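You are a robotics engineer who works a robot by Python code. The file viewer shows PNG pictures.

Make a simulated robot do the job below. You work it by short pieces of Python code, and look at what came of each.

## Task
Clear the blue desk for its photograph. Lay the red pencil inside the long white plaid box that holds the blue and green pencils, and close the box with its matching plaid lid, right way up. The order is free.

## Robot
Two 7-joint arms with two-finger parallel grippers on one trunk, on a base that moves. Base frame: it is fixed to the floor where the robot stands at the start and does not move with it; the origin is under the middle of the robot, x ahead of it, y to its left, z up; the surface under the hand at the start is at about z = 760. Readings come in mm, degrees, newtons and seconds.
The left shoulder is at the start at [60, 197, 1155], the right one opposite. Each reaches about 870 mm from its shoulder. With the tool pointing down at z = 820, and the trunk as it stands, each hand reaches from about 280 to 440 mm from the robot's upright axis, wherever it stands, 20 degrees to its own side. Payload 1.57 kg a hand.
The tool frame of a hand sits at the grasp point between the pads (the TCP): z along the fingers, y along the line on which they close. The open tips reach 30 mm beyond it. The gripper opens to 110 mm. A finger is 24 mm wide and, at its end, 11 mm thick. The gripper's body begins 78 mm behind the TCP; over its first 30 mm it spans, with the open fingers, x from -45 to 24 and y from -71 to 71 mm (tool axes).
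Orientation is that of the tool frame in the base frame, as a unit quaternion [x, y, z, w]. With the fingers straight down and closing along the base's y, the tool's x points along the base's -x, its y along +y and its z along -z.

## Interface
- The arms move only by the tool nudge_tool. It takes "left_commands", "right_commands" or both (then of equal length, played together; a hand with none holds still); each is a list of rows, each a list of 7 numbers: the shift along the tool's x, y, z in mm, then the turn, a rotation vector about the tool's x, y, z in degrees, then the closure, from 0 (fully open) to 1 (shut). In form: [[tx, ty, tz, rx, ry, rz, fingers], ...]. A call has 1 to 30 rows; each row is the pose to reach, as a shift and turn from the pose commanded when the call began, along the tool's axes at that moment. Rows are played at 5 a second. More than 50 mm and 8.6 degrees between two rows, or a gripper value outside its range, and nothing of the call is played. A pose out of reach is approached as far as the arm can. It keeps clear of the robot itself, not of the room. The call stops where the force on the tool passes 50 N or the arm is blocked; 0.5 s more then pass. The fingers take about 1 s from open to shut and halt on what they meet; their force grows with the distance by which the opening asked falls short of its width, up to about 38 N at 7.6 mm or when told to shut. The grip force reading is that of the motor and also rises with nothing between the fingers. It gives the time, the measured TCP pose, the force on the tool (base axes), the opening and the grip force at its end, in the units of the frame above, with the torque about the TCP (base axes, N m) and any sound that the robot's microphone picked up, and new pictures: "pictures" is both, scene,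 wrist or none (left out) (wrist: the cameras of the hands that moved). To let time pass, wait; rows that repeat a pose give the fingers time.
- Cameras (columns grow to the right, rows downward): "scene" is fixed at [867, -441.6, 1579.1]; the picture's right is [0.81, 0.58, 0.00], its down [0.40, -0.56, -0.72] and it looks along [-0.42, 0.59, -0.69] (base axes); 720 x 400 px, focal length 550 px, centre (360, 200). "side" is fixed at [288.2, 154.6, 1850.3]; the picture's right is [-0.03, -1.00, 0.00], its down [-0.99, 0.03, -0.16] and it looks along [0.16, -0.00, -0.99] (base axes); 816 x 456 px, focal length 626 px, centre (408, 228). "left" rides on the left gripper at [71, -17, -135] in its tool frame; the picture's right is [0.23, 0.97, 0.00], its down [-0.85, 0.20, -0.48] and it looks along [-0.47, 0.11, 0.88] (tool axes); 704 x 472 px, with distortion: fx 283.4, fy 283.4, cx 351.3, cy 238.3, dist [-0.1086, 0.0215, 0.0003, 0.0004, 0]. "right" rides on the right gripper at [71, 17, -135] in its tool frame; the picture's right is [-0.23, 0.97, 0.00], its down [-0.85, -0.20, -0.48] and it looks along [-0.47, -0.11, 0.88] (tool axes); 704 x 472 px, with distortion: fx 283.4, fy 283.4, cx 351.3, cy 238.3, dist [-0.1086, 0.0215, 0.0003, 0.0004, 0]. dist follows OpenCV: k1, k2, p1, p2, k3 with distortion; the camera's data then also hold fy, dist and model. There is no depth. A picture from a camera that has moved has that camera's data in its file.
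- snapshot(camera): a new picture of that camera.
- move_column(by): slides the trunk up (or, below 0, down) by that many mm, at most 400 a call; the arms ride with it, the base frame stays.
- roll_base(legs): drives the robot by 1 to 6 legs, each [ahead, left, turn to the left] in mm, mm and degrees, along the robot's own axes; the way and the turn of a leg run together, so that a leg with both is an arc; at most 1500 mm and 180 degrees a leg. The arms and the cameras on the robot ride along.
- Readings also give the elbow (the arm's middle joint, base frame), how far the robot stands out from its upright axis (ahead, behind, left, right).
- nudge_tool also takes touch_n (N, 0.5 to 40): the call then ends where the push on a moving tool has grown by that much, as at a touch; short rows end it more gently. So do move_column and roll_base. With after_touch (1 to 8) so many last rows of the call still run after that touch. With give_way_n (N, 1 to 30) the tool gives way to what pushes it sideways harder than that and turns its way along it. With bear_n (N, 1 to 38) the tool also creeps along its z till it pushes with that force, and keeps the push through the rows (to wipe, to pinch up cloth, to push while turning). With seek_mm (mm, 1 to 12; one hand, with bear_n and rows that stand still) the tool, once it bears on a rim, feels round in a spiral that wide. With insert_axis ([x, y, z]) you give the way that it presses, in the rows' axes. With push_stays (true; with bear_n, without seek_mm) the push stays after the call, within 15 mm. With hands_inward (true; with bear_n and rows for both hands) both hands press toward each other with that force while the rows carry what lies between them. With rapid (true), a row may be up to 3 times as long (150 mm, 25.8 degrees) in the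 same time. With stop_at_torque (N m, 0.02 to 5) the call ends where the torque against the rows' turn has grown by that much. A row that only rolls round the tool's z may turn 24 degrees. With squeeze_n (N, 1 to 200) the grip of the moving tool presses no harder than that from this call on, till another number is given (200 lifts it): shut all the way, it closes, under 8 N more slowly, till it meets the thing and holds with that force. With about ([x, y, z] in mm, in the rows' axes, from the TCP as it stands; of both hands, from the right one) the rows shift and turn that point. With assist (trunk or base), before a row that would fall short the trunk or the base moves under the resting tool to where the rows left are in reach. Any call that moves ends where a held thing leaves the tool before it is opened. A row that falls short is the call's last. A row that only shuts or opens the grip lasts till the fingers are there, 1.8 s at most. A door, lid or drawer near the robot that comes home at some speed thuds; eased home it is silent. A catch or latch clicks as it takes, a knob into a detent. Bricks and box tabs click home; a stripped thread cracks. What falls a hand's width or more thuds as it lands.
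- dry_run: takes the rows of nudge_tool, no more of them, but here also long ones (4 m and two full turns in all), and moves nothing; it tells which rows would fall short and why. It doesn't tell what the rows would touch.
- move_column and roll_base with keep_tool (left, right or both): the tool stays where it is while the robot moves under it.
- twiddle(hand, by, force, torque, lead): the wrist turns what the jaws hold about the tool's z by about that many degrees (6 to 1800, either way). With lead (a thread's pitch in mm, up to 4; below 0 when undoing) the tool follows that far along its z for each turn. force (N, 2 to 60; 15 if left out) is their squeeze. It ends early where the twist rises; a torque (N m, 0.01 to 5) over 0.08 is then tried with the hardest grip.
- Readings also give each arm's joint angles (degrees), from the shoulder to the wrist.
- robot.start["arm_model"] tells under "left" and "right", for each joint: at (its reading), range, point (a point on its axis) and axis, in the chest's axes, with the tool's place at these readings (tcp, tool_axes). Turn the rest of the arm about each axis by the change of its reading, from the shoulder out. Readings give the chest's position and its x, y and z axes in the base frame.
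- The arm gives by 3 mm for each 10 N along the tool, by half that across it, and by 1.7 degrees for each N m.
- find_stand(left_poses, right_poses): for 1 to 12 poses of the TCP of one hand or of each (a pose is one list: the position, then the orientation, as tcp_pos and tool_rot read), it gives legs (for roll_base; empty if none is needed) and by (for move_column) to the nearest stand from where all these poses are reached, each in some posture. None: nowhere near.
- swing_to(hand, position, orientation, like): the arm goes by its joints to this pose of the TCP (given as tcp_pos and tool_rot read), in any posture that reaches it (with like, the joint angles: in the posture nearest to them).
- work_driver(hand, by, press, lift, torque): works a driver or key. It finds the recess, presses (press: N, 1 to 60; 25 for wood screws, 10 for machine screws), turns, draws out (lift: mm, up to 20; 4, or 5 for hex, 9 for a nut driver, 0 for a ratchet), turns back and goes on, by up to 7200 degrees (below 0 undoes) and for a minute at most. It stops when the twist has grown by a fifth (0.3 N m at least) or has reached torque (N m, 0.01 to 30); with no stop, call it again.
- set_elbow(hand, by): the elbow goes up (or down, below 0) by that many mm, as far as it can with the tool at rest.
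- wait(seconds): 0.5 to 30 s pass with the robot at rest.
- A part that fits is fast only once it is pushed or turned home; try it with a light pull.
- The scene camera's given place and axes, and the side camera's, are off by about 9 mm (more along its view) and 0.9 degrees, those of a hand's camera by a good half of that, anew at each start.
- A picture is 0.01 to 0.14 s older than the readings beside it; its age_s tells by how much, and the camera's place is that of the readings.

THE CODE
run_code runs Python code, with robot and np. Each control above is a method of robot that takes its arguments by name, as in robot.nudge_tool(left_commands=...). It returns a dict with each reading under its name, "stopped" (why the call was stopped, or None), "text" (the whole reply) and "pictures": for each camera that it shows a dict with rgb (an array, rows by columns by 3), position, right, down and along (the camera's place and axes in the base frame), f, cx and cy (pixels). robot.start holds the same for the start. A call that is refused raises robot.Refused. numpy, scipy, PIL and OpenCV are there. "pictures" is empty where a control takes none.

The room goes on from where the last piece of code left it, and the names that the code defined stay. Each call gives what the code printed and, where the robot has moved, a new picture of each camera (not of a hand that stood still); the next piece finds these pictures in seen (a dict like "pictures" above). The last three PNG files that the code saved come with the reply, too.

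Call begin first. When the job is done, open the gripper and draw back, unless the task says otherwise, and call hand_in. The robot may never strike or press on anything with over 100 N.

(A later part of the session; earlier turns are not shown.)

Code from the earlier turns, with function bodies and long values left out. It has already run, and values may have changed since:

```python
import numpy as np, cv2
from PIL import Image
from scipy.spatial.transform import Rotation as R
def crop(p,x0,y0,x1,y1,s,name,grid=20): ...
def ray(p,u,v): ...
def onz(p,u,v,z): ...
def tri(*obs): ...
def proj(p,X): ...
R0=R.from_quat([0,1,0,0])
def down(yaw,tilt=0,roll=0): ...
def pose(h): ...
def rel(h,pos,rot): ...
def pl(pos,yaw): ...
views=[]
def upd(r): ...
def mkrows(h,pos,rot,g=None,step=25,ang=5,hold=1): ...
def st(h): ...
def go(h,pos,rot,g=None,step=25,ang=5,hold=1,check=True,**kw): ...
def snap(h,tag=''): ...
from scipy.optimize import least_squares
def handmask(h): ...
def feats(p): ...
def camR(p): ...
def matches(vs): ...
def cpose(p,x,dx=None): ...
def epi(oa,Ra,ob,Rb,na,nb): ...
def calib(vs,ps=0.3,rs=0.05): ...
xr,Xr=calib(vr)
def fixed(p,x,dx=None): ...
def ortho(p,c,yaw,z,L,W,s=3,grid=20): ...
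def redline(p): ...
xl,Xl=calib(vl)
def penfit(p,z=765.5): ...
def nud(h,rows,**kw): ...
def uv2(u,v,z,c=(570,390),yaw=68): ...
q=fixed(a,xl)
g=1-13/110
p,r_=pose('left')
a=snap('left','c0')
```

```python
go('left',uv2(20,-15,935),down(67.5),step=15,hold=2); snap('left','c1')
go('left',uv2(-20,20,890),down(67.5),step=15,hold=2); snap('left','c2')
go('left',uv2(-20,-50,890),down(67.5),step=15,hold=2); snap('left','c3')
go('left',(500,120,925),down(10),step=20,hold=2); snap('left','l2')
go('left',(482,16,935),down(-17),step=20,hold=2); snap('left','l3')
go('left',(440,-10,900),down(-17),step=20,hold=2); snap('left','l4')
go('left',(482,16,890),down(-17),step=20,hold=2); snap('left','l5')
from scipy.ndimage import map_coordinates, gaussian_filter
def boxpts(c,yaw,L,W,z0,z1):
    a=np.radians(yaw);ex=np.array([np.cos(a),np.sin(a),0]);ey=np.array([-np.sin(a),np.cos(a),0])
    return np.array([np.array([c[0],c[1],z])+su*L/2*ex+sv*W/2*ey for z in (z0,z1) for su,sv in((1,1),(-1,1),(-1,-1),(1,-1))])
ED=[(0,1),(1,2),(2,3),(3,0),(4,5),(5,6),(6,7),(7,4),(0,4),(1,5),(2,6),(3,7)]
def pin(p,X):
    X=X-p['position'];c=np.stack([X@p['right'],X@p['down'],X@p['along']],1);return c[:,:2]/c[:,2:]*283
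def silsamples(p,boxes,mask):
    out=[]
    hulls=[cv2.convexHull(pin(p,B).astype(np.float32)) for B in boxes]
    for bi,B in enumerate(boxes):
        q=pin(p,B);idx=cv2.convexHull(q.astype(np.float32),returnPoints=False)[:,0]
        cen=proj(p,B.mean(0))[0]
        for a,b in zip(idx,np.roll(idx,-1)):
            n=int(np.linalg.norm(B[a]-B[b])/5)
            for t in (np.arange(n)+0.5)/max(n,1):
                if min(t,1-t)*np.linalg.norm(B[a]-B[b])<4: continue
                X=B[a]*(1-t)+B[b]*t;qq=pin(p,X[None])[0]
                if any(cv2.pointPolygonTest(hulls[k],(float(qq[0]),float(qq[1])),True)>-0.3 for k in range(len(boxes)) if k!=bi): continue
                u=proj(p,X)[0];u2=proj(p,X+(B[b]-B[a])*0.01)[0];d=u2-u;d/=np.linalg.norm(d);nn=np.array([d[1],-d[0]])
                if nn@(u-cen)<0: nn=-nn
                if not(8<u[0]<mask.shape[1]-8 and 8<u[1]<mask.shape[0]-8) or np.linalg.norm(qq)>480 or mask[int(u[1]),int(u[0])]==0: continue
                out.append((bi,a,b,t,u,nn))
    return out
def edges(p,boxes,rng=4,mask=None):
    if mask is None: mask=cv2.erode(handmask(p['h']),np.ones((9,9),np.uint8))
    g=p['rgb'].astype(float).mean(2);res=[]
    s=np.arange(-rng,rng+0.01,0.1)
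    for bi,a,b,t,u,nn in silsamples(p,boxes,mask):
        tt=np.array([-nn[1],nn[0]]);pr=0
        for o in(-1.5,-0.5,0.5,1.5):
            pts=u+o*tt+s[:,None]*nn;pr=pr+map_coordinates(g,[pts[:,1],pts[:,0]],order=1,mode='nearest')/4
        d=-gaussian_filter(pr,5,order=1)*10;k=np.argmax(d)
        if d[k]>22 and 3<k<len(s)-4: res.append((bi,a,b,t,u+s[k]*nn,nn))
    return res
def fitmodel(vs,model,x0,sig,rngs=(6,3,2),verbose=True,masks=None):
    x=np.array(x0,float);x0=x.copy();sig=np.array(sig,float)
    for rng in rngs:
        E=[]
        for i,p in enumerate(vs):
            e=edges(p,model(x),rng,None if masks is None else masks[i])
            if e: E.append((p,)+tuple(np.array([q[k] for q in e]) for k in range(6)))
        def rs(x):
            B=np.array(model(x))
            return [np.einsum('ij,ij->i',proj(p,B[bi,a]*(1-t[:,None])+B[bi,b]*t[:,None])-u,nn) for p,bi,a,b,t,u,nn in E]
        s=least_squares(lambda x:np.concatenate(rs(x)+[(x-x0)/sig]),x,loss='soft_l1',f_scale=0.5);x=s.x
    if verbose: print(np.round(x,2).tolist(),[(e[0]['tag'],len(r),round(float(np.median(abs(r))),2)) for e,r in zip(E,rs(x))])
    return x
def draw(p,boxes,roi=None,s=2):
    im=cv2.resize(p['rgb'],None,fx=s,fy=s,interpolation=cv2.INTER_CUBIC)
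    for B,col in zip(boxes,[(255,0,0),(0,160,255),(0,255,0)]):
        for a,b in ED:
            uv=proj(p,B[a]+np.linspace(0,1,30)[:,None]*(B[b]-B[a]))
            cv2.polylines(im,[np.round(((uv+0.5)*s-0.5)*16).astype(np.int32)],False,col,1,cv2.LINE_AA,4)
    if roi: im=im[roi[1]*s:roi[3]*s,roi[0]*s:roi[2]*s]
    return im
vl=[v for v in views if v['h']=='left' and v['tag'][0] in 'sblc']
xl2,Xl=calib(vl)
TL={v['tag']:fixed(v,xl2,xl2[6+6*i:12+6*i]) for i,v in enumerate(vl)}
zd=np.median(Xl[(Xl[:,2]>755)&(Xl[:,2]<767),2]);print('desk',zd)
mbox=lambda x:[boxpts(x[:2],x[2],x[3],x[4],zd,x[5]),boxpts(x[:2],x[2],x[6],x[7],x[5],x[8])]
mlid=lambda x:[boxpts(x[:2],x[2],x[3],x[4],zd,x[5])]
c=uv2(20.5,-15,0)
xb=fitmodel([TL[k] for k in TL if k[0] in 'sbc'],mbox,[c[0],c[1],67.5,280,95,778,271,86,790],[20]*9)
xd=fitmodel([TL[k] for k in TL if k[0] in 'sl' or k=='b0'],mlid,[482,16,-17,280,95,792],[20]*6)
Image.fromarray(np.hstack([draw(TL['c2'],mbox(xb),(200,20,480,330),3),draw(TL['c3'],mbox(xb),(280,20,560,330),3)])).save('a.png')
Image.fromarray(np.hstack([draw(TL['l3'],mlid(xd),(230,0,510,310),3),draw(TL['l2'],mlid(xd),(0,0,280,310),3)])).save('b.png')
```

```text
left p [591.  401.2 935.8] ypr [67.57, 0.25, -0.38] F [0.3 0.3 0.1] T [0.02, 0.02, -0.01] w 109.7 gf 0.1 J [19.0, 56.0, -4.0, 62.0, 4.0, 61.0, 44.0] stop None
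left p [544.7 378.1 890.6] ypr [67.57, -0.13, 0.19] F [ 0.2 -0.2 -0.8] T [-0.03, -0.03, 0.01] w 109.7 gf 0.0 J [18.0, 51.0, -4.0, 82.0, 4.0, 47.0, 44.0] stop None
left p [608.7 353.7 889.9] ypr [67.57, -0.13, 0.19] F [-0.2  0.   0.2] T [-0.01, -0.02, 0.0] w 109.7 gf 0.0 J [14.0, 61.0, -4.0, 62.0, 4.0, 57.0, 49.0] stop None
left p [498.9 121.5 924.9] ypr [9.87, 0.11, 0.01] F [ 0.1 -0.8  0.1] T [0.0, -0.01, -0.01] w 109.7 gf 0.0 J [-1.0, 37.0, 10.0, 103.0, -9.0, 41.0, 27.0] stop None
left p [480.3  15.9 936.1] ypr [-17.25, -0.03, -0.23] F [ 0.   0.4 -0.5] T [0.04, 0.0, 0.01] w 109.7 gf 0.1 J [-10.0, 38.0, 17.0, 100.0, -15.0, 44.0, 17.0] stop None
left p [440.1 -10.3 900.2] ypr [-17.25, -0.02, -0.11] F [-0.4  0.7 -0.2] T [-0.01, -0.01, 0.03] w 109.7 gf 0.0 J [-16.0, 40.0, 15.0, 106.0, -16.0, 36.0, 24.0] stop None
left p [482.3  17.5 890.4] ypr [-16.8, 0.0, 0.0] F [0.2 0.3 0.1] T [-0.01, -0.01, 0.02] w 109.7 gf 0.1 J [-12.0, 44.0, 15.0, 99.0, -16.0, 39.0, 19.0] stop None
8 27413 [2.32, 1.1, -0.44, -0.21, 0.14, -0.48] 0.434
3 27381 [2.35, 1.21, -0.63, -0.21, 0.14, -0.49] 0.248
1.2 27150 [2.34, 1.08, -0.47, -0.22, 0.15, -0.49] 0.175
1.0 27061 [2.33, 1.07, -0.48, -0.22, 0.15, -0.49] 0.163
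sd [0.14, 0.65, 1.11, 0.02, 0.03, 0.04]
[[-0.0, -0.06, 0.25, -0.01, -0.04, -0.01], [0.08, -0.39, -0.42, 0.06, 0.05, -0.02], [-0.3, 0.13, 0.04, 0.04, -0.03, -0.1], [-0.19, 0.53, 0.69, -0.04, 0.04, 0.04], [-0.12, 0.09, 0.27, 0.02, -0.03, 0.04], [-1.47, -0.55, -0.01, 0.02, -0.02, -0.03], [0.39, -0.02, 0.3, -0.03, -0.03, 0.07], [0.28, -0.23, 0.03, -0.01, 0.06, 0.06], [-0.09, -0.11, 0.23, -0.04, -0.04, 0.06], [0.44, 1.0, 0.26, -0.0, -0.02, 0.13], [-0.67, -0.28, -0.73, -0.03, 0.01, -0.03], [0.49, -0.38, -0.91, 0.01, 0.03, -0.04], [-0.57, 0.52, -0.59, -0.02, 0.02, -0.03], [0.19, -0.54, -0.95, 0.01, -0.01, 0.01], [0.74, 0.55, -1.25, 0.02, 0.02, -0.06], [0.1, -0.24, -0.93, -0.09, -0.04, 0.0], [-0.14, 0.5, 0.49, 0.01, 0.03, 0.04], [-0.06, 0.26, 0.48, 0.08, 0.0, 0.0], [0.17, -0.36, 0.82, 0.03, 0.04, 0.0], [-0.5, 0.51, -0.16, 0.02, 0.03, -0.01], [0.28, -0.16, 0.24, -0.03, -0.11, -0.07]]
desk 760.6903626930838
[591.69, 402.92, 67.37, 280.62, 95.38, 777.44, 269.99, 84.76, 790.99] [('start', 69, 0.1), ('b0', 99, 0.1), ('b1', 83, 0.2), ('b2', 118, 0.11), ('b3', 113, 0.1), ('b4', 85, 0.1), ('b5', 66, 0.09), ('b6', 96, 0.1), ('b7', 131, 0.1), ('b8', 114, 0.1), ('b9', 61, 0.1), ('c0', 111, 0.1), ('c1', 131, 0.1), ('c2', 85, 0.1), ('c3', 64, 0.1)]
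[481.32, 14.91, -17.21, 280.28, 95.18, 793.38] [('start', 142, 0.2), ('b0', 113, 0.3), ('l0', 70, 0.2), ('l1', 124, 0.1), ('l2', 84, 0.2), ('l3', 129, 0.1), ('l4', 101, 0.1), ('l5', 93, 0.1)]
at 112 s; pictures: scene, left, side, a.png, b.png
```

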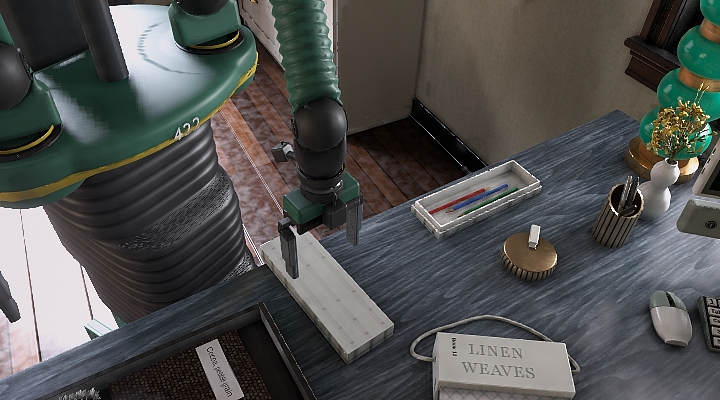

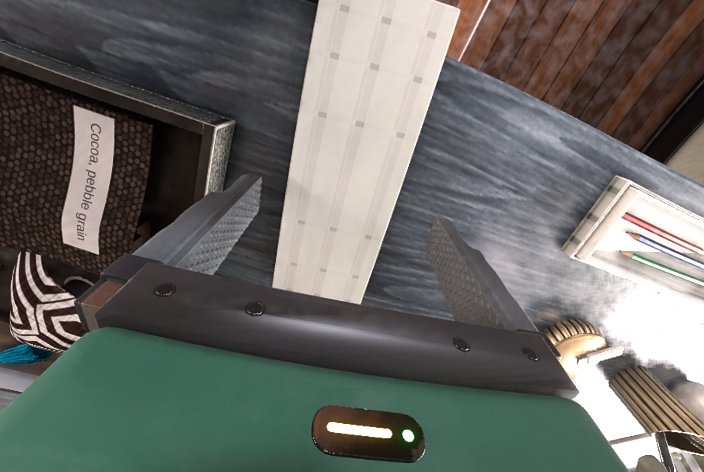

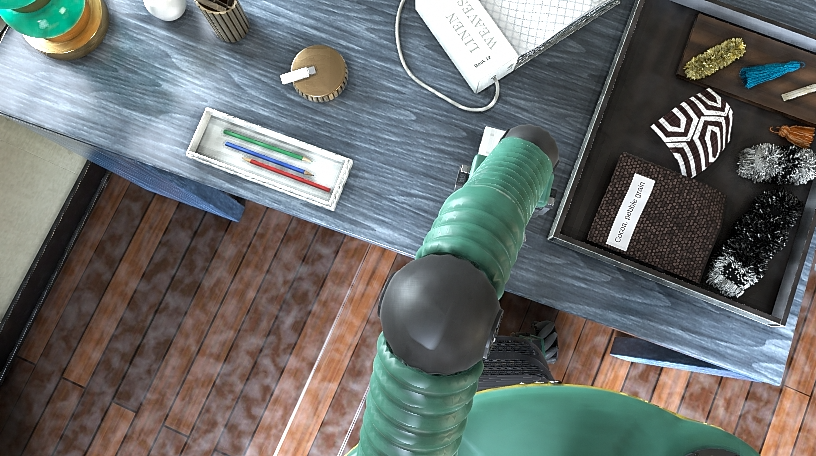

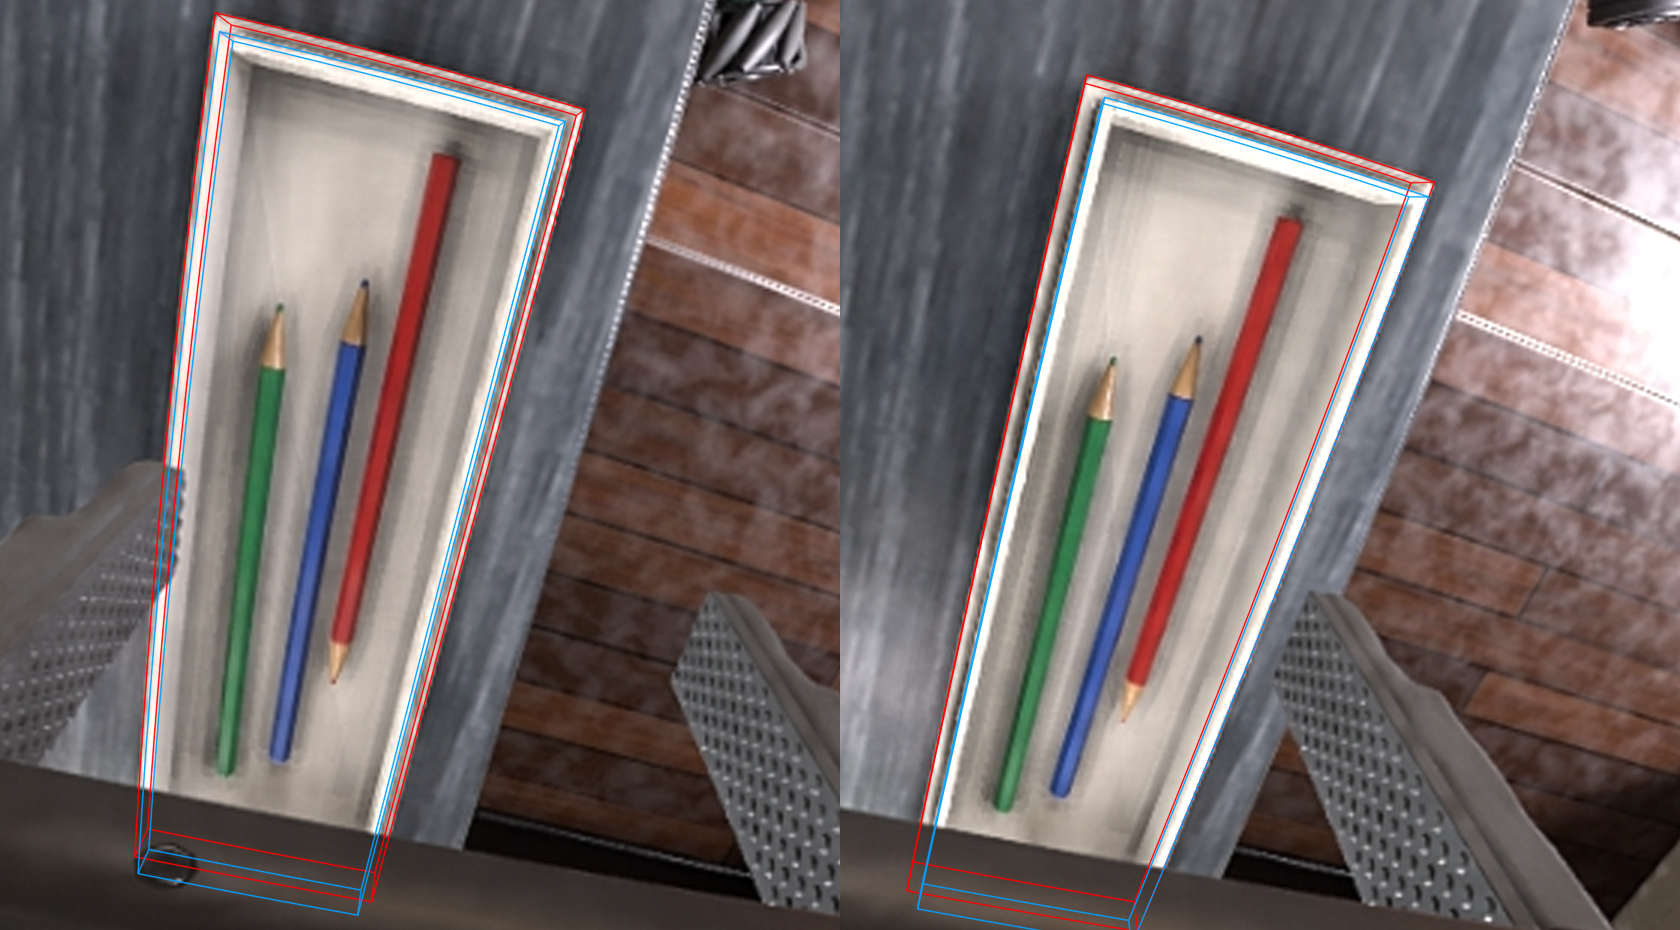

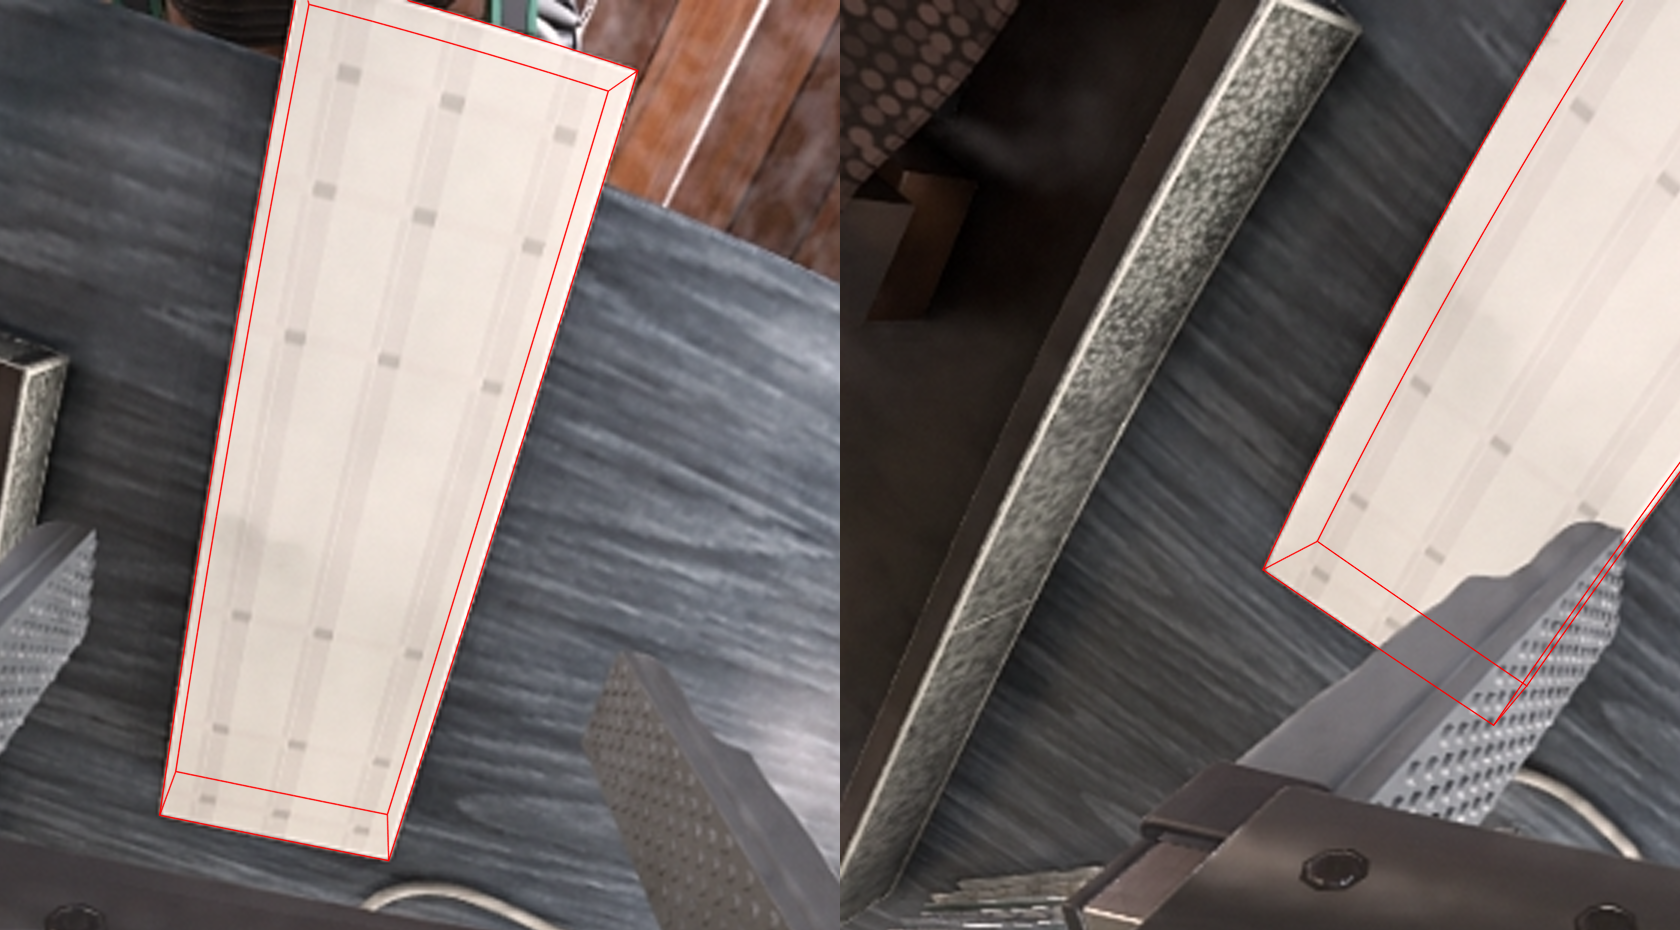

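```python
XL=xl2[:6]
def lidnow(p,x=None):
    q=fixed(p,XL); return fitmodel([q],mlid,xd if x is None else x,[10,10,5,0.01,0.01,0.01])
go('left',(xd[0],xd[1],838),down(xd[2]),step=8,hold=2); a=snap('left','g0'); x1=lidnow(a)
if np.hypot(*(x1[:2]-xd[:2]))<3:
    r=go('left',(xd[0],xd[1],800),down(xd[2]),step=3,touch_n=3,hold=2); a=snap('left','g1'); x1=lidnow(a)
Image.fromarray(draw(fixed(a,XL),mlid(xd))).save('a.png')
```

```text
left p [481.4  13.3 837.3] ypr [-17.14, 0.11, -0.02] F [-0.6 -0.5 -0.2] T [0.0, 0.0, 0.0] w 109.7 gf 0.0 J [-14.0, 52.0, 13.0, 97.0, -18.0, 33.0, 20.0] stop None
[481.33, 15.27, -17.22, 280.28, 95.18, 793.38] [('g0', 75, 0.1)]
left p [481.4  15.2 800.1] ypr [-17.14, 0.0, 0.0] F [-1.1 -0.1 -0.1] T [0.01, 0.01, 0.03] w 109.7 gf 0.0 J [-15.0, 57.0, 11.0, 95.0, -19.0, 30.0, 20.0] stop None
[458.99, 22.23, -17.07, 280.28, 95.18, 793.38] [('g1', 43, 0.2)]
at 117 s; pictures: scene, left, side, a.png
```

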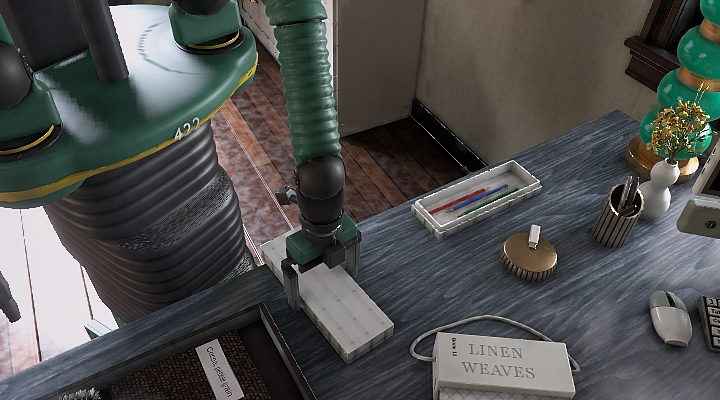

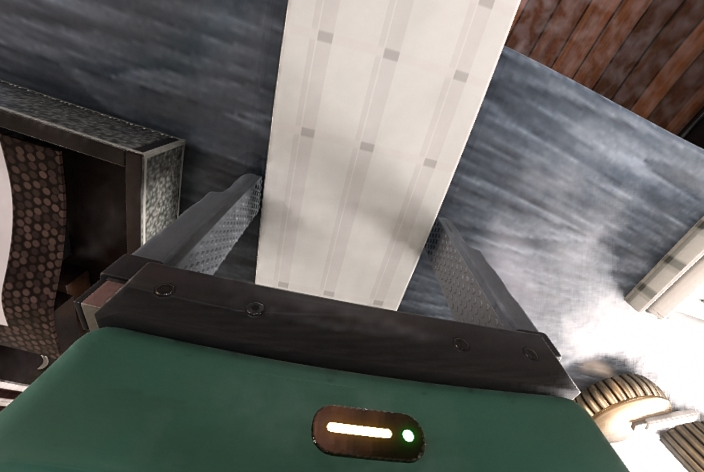

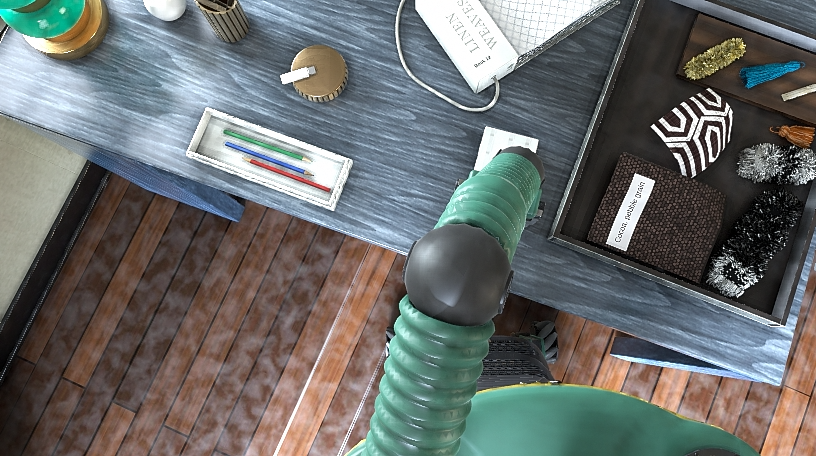

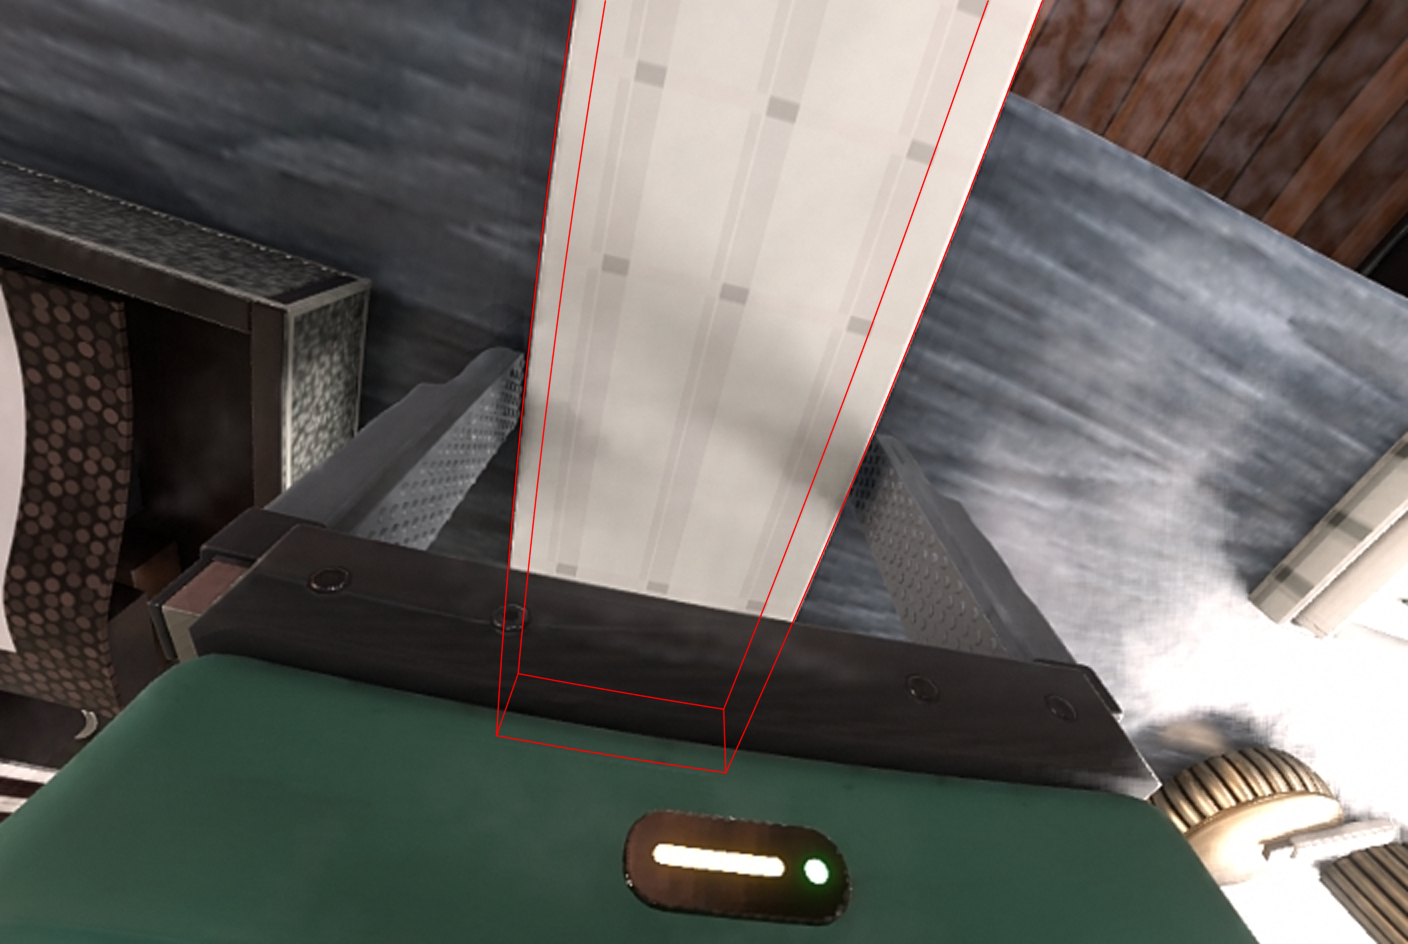

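```python
def dots(p,Tl,guess,win=7):
    # Tl=(origin,Rot) of lid top frame; returns refined pixel of each dot
    o,Rl=Tl;out=[];s=4;m=cv2.erode(handmask(p['h']),np.ones((7,7),np.uint8))
    g=p['rgb'].astype(np.float32).mean(2)
    for k,(u,v) in enumerate(guess):
        a=np.arange(-win*s,win*s+1)/s;U,V=np.meshgrid(u+a,v+a)
        uv=proj(p,o+Rl.apply(np.c_[U.ravel(),V.ravel(),np.zeros(U.size)]))
        if uv.min()<1 or uv[:,0].max()>702 or uv[:,1].max()>470: continue
        c=uv[len(uv)//2]
        if m[int(c[1]),int(c[0])]==0: continue
        im=map_coordinates(g,[uv[:,1],uv[:,0]],order=1).reshape(U.shape)
        f=gaussian_filter(im,1.5*s)-gaussian_filter(im,4*s)
        f[:2*s]=f[-2*s:]=0;f[:,:2*s]=f[:,-2*s:]=0
        i,j=np.unravel_index(np.argmin(f),f.shape)
        if f[i,j]>-3 or f[i,j]<-25: continue
        w=np.clip(-f+f[i,j]*0.6,0,None);uu=(w*U).sum()/w.sum();vv=(w*V).sum()/w.sum()
        out.append((k,uu,vv,proj(p,o+Rl.apply([uu,vv,0]))[0]))
    return out
Tl0=(np.array([xd[0],xd[1],xd[5]]),R.from_euler('z',xd[2],degrees=True))
G=[(u,v) for u in(-118.5,-88,-45.5,49.5,97,130) for v in (33,0,-29.5)]
acc={}
for p in [TL[k] for k in('l1','l3','l4','l5')]:
    for k,u,v,_ in dots(p,Tl0,G): acc.setdefault(k,[]).append((u,v))
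DG=np.array([np.median(acc[k],0) for k in range(18)]);print(DG.reshape(6,6));print([np.round(np.ptp(acc[k],axis=0),1).tolist() for k in range(18)])
def inhand(p,T0):
    q=fixed(p,XL);tp,tr=p['tp'],p['tr']
    o=tp+tr.apply(T0[0]);Rl=tr*T0[1]
    for it in range(3):
        D=dots(q,(o,Rl),DG);ks=[d[0] for d in D];uv=np.array([d[3] for d in D]);X=np.c_[DG[ks],np.zeros(len(ks))]
        f=lambda x:np.r_[(proj(q,o+Rl.apply(x[:3])+(Rl*R.from_rotvec(x[3:],degrees=True)).apply(X))-uv).ravel(),x*0.01]
        s=least_squares(f,np.zeros(6),loss='soft_l1',f_scale=0.5);o=o+Rl.apply(s.x[:3]);Rl=Rl*R.from_rotvec(s.x[3:],degrees=True)
    T=(tr.inv().apply(o-tp),tr.inv()*Rl)
    print(p['tag'],'n',len(ks),'res',round(float(np.sqrt(np.mean(s.fun[:-6]**2))),2),'lid in hand',np.round(T[0],2).tolist(),np.round((R0*T[1]).as_euler('ZYX',degrees=True),2).tolist(),'| world',np.round(o,1).tolist(),np.round(Rl.as_euler('ZYX',degrees=True),2).tolist())
    return T
a=views[-1];T0=(a['tr'].inv().apply(Tl0[0]-a['tp']),a['tr'].inv()*Tl0[1]);T1=inhand(a,T0)
nud('left',[[0,0,0,0,0,0,g] for g in (0.04,0.08,0.11,0.14,0.18,0.3,1,1,1)],squeeze_n=15)
T2=inhand(snap('left','g2'),T1)
p,r_=pose('left')
go('left',p+[0,0,25],r_,step=4,hold=3); T3=inhand(snap('left','g3'),T2)
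```

```text
[[-119.2   33.3 -119.2    0.2 -119.2  -29.5]
 [ -88.8   33.3  -88.8    0.2  -88.8  -29.5]
 [ -47.1   33.4  -47.1    0.2  -47.   -29.4]
 [  47.5   33.3   47.5    0.2   47.5  -29.4]
 [  94.5   33.3   94.6    0.1   94.6  -29.5]
 [ 127.8   33.3  127.8    0.1  127.8  -29.5]]
[[0.1, 0.2], [0.0, 0.2], [0.0, 0.2], [0.1, 0.1], [0.0, 0.2], [0.1, 0.0], [0.1, 0.1], [0.1, 0.1], [0.1, 0.1], [0.1, 0.1], [0.1, 0.1], [0.1, 0.2], [0.1, 0.1], [0.1, 0.1], [0.1, 0.2], [0.1, 0.2], [0.0, 0.0], [0.1, 0.1]]
g1 n 6 res 0.06 lid in hand [-1.03, 0.18, 6.11] [-0.04, -0.6, -0.69] | world [482.4, 15.1, 794.0] [-17.18, -0.6, -0.69]
left p [480.6  15.4 800.4] ypr [-17.02, -0.08, 0.24] F [0.6 0.6 0.6] T [-0.06, 0.1, 0.08] w 94.9 gf 14.8 J [-15.0, 57.0, 11.0, 96.0, -19.0, 30.0, 21.0] stop None
g2 n 6 res 0.14 lid in hand [-0.88, 0.49, 6.71] [-0.35, 0.61, -0.7] | world [481.6, 15.6, 793.7] [-17.37, 0.53, -0.46]
left p [480.8  16.6 824.5] ypr [-17.02, -0.1, 0.13] F [-0.1  0.3 -2.2] T [-0.01, 0.03, 0.0] w 94.9 gf 15.2 J [-14.0, 53.0, 12.0, 97.0, -18.0, 32.0, 20.0] stop None
g3 n 6 res 0.1 lid in hand [-0.56, -0.49, 5.38] [-0.32, 0.17, -0.53] | world [481.2, 16.0, 819.1] [-17.35, 0.07, -0.39]
at 121 s; pictures: scene, left, side
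```

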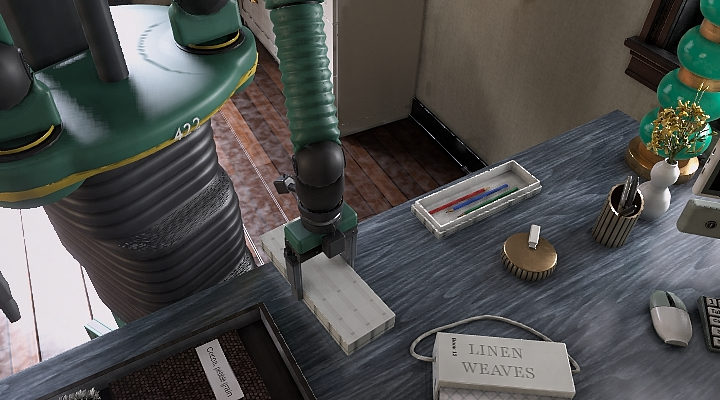

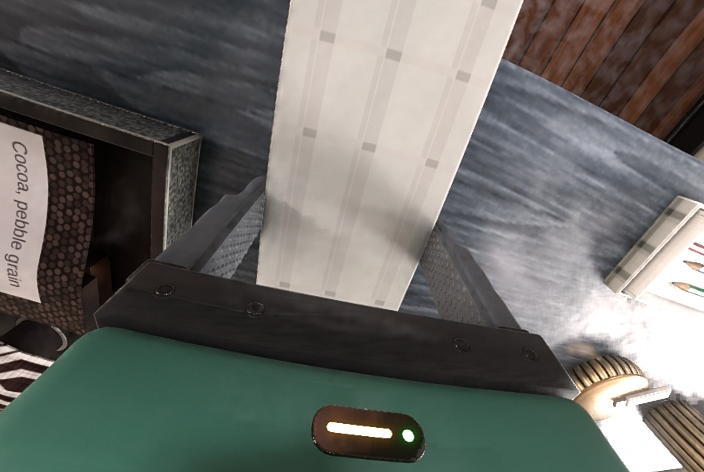

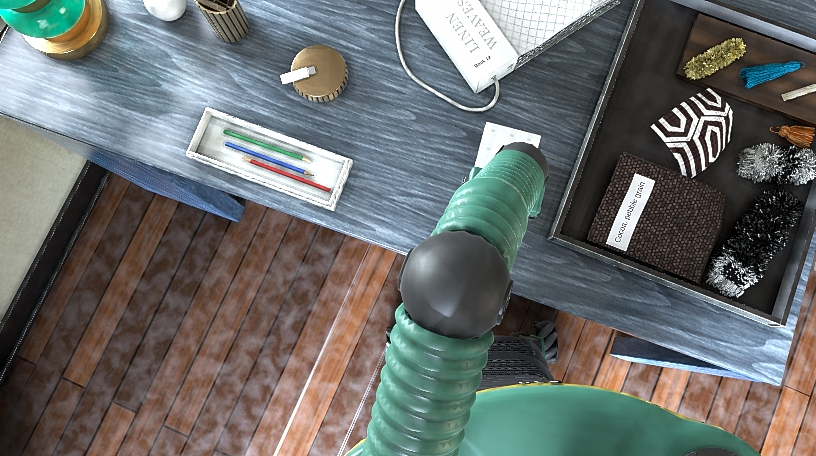

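```python
go('left',(490,30,900),down(-17),step=10)
go('left',(540,260,905),down(45),step=12,ang=3)
go('left',(xb[0],xb[1],880),down(xb[2]+0.3),step=10,ang=2,hold=3); T4=inhand(snap('left','h0'),T3)
go('right',(400,-200,1000),down(20,10))
pr=uv2(-150-130,-15,875,c=(xb[0],xb[1]),yaw=xb[2]);print(pr)
for yaw in (67,55,45):
    t,w=rel('right',pr,down(yaw,45)); print(yaw,robot.dry_run(right_commands=[[*t,*w,0]])['text'])
print(down(67,45).apply([0,0,1]))
```

```text
left p [488.9  29.6 900.6] ypr [-17.02, 0.02, 0.11] F [ 0.5 -0.7 -2. ] T [0.01, -0.02, 0.02] w 94.9 gf 14.8 J [-10.0, 43.0, 14.0, 98.0, -16.0, 40.0, 16.0] stop None
left p [542.1 260.6 904.6] ypr [44.77, -0.12, -0.3] F [ 0.7 -0.4 -1.5] T [-0.01, 0.02, 0.04] w 94.9 gf 15.3 J [8.0, 45.0, 1.0, 92.0, -1.0, 43.0, 38.0] stop None
left p [592.3 402.  879.7] ypr [67.67, 0.44, 0.16] F [-0.4  0.5 -1.3] T [-0.01, 0.0, 0.0] w 94.9 gf 15.2 J [19.0, 62.0, -4.0, 62.0, 5.0, 56.0, 44.0] stop None
h0 n 6 res 0.2 lid in hand [-0.51, 1.26, 6.91] [-0.25, 0.5, 0.04] | world [591.3, 402.9, 872.8] [67.42, 0.95, 0.2]
right p [ 398.2 -200.7 1000.5] ypr [19.88, 10.04, -0.11] F [-0.6 -0.3 -0.6] T [0.02, 0.01, -0.01] w 110.1 gf 0.0 J [-0.0, 19.0, 2.0, 117.0, -5.0, 54.0, -15.0] stop None
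[497.8 138.7 875. ]
67 right hand would fall short: row 1 (row 1: the arm would meet the robot's body; short by 94.0 mm and 14.0 degrees; no clear posture reaches the last pose from here; it does with the base 0.0 mm ahead and 300.0 to the left; with assist the robot looks for a place from which the rows are in reach)
55 right hand would fall short: row 1 (row 1: joint 6 at its end (1 is at the shoulder); short by 95.0 mm and 12.0 degrees; no clear posture reaches the last pose from here; it does with the base 141.0 mm ahead and 141.0 to the left; with assist the robot looks for a place from which the rows are in reach)
45 right hand would fall short: row 1 (row 1: the arm would meet the robot's body; short by 106.0 mm and 12.0 degrees; no clear posture reaches the last pose from here; it does with the base 141.0 mm ahead and 141.0 to the left; with assist the robot looks for a place from which the rows are in reach)
[-0.3 -0.7 -0.7]
at 136 s; pictures: scene, right, left, side
```

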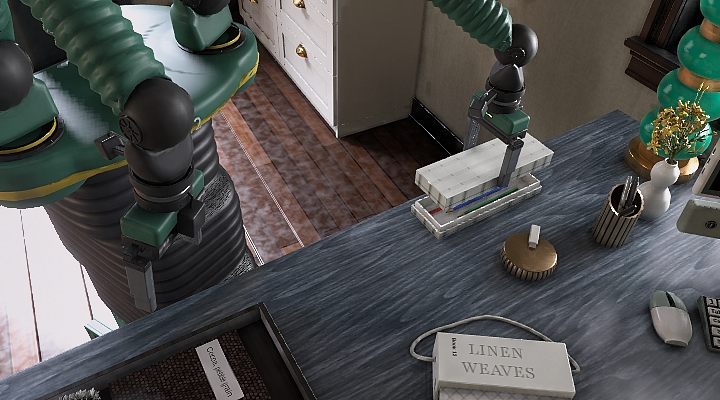

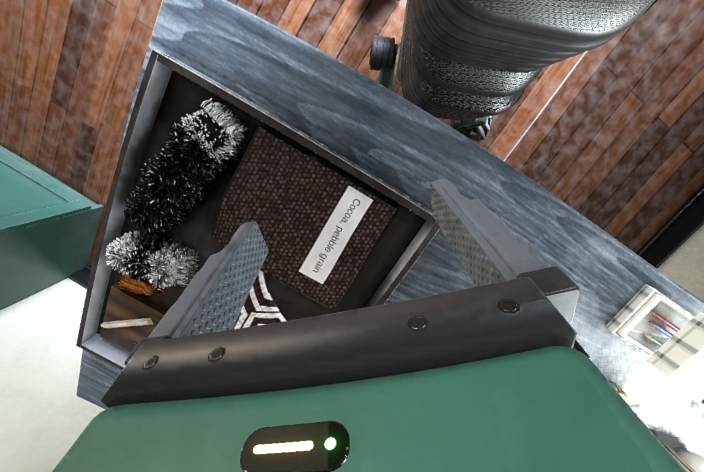

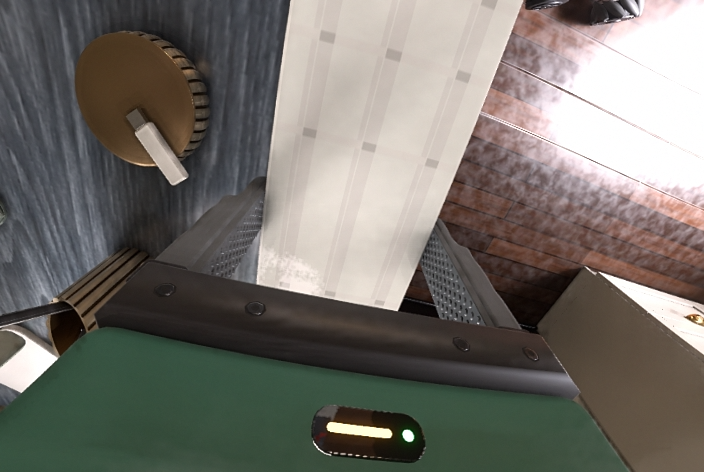

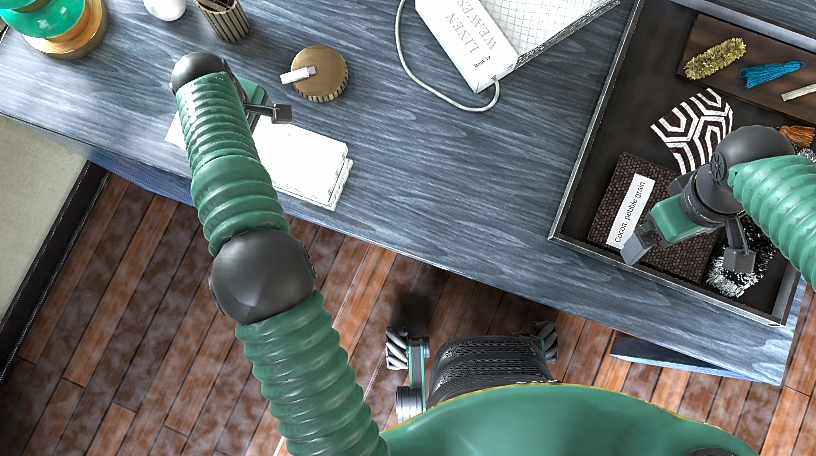

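```python
go('right',(470,20,950),down(55,-25),step=20,ang=4)
go('right',(500,120,885),down(70,-42),step=15,ang=4,hold=3); a=snap('right','o0')
XR=xr[:6]
crop(a,200,0,520,300,4,'a.png')
```

```text
right p [469.1  21.3 950.9] ypr [54.96, -25.01, 0.28] F [ 0.1  0.  -0.4] T [0.03, -0.01, -0.01] w 110.1 gf 0.1 J [2.0, 30.0, 27.0, 120.0, 7.0, 12.0, -43.0] stop None
right p [500.5 119.8 886. ] ypr [70.25, -41.91, -0.11] F [-0.2 -1.1  0. ] T [-0.01, -0.03, 0.0] w 110.1 gf 0.1 J [11.0, 60.0, 44.0, 107.0, -5.0, -1.0, -58.0] stop None
at 142 s; pictures: scene, right, side, a.png
```

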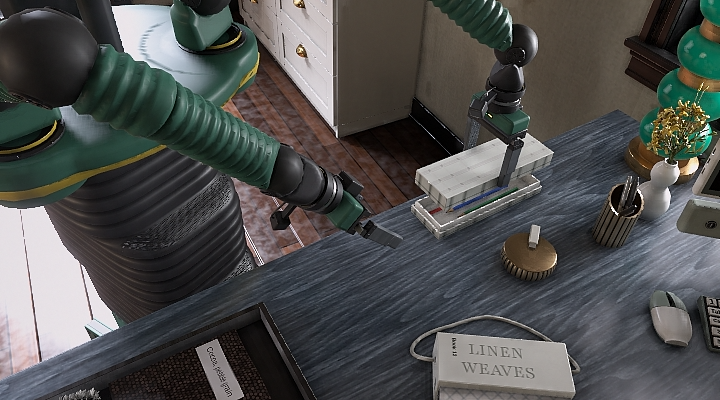

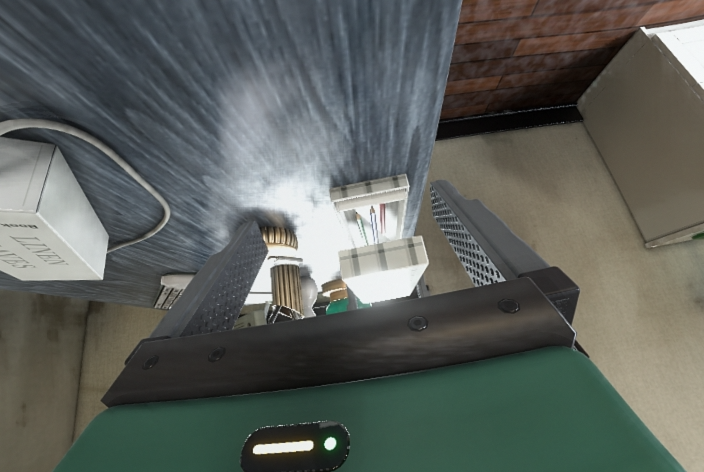

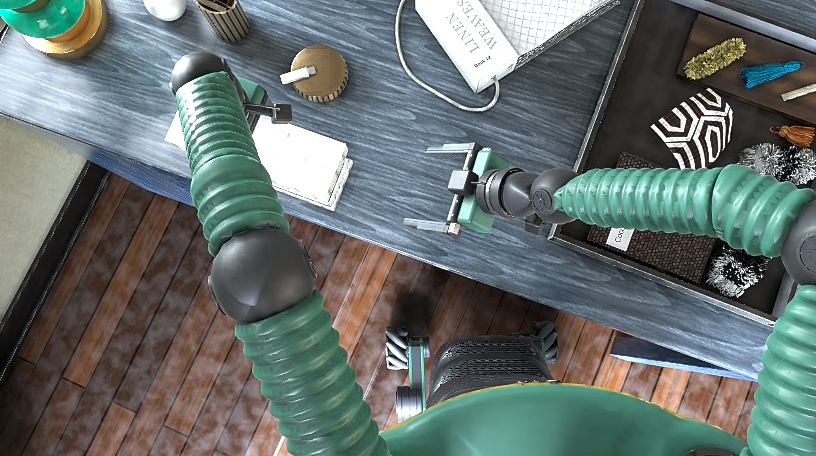

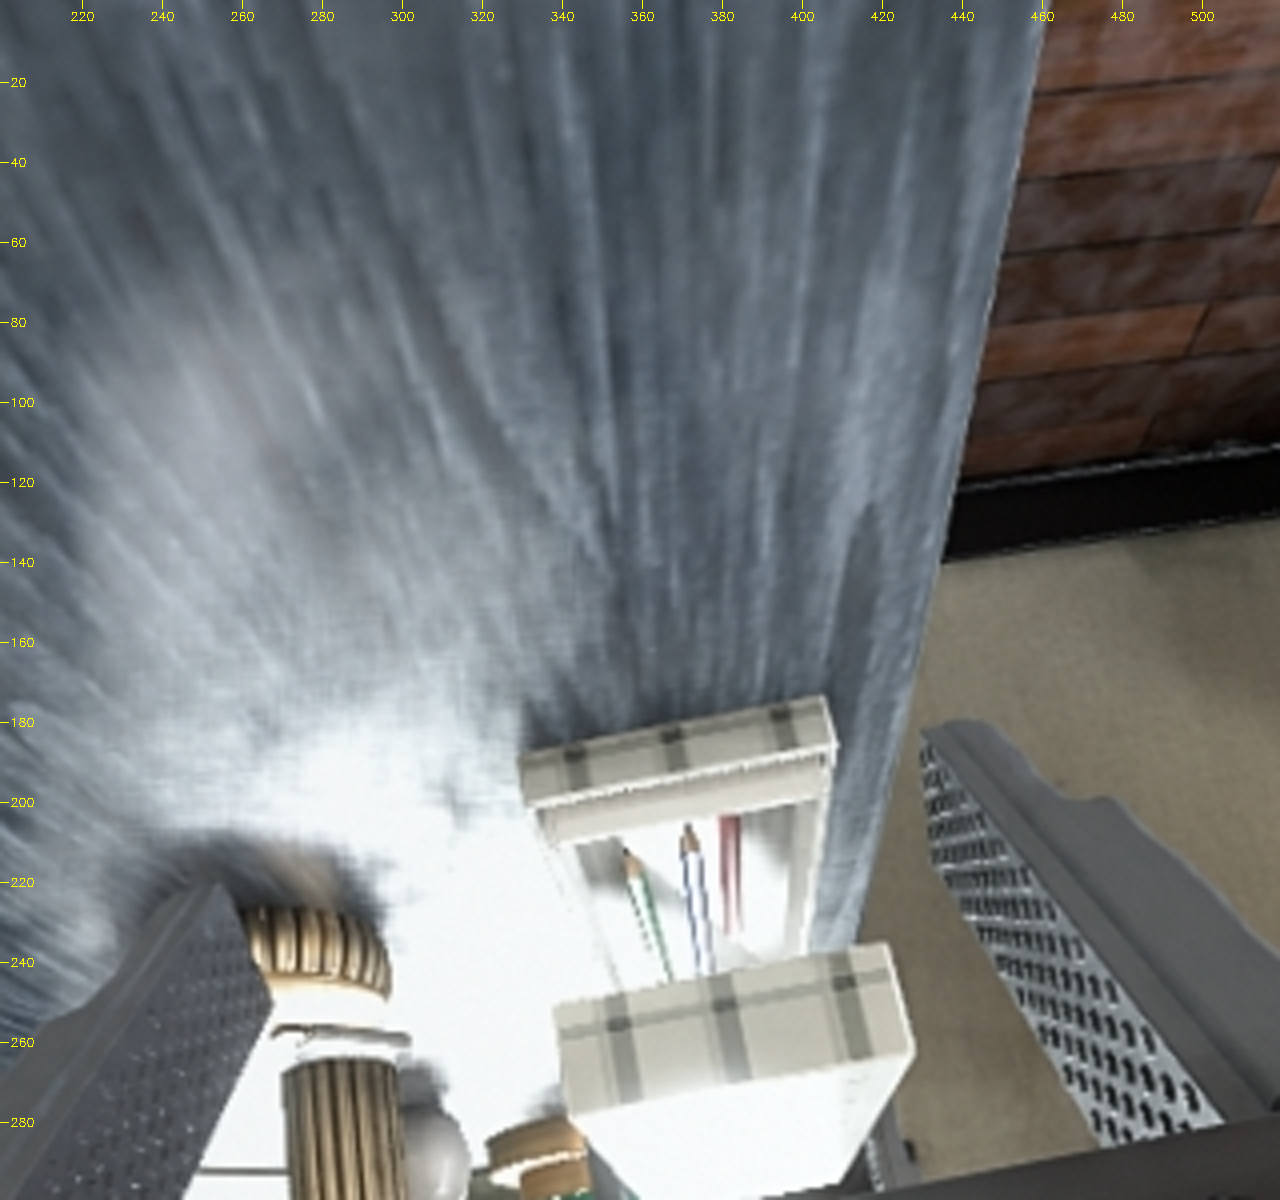

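```python
def bx(u,v,z): return uv2(u,v,z,c=(xb[0],xb[1]),yaw=xb[2])
def inbox(p):
    a=np.radians(xb[2]);d=p[:2]-xb[:2];return np.array([d[0]*np.cos(a)+d[1]*np.sin(a),-d[0]*np.sin(a)+d[1]*np.cos(a),p[2]])
YW=xb[2]+0.28
go('left',bx(-0.7,-0.2,848),down(YW),step=6,hold=2);print(inbox(pose('left')[0]))
go('left',bx(-0.7,-0.2,836),down(YW),step=3,hold=3);print(inbox(pose('left')[0]))
h1=snap('left','h1');T5=inhand(h1,T3)
def look(tag):
    a=snap('right',tag); s_=robot.snapshot(camera='scene')['pictures']['scene']; d_=robot.snapshot(camera='side')['pictures']['side']
    a2=dict(a);a2['rgb']=a['rgb'][::-1,::-1].copy()
    crop(a2,704-440,472-290,704-310,472-160,8,'a.png',0); crop(s_,400,120,570,250,7,'b.png'); crop(d_,170,90,370,230,6,'c.png')
    return a,s_,d_
o1=look('o1')
```

```text
left p [591.6 400.8 849.2] ypr [67.57, -0.16, 0.44] F [-0.4 -0.1 -2.1] T [0.0, 0.07, -0.02] w 94.9 gf 15.2 J [18.0, 65.0, -5.0, 61.0, 5.0, 53.0, 44.0] stop None
[ -2.   -0.7 849.2]
left p [592.1 403.8 836.7] ypr [67.57, -0.22, -0.29] F [-0.4 -0.3 -1. ] T [-0.01, -0.02, 0.01] w 94.9 gf 15.3 J [19.0, 67.0, -4.0, 61.0, 5.0, 52.0, 44.0] stop None
[  1.   -0.  836.7]
h1 n 6 res 0.18 lid in hand [-0.01, -0.41, 6.34] [-0.18, 0.01, 0.08] | world [592.5, 403.7, 830.4] [67.4, -0.22, -0.21]
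at 146 s; pictures: scene, left, side, a.png, b.png, c.png
```

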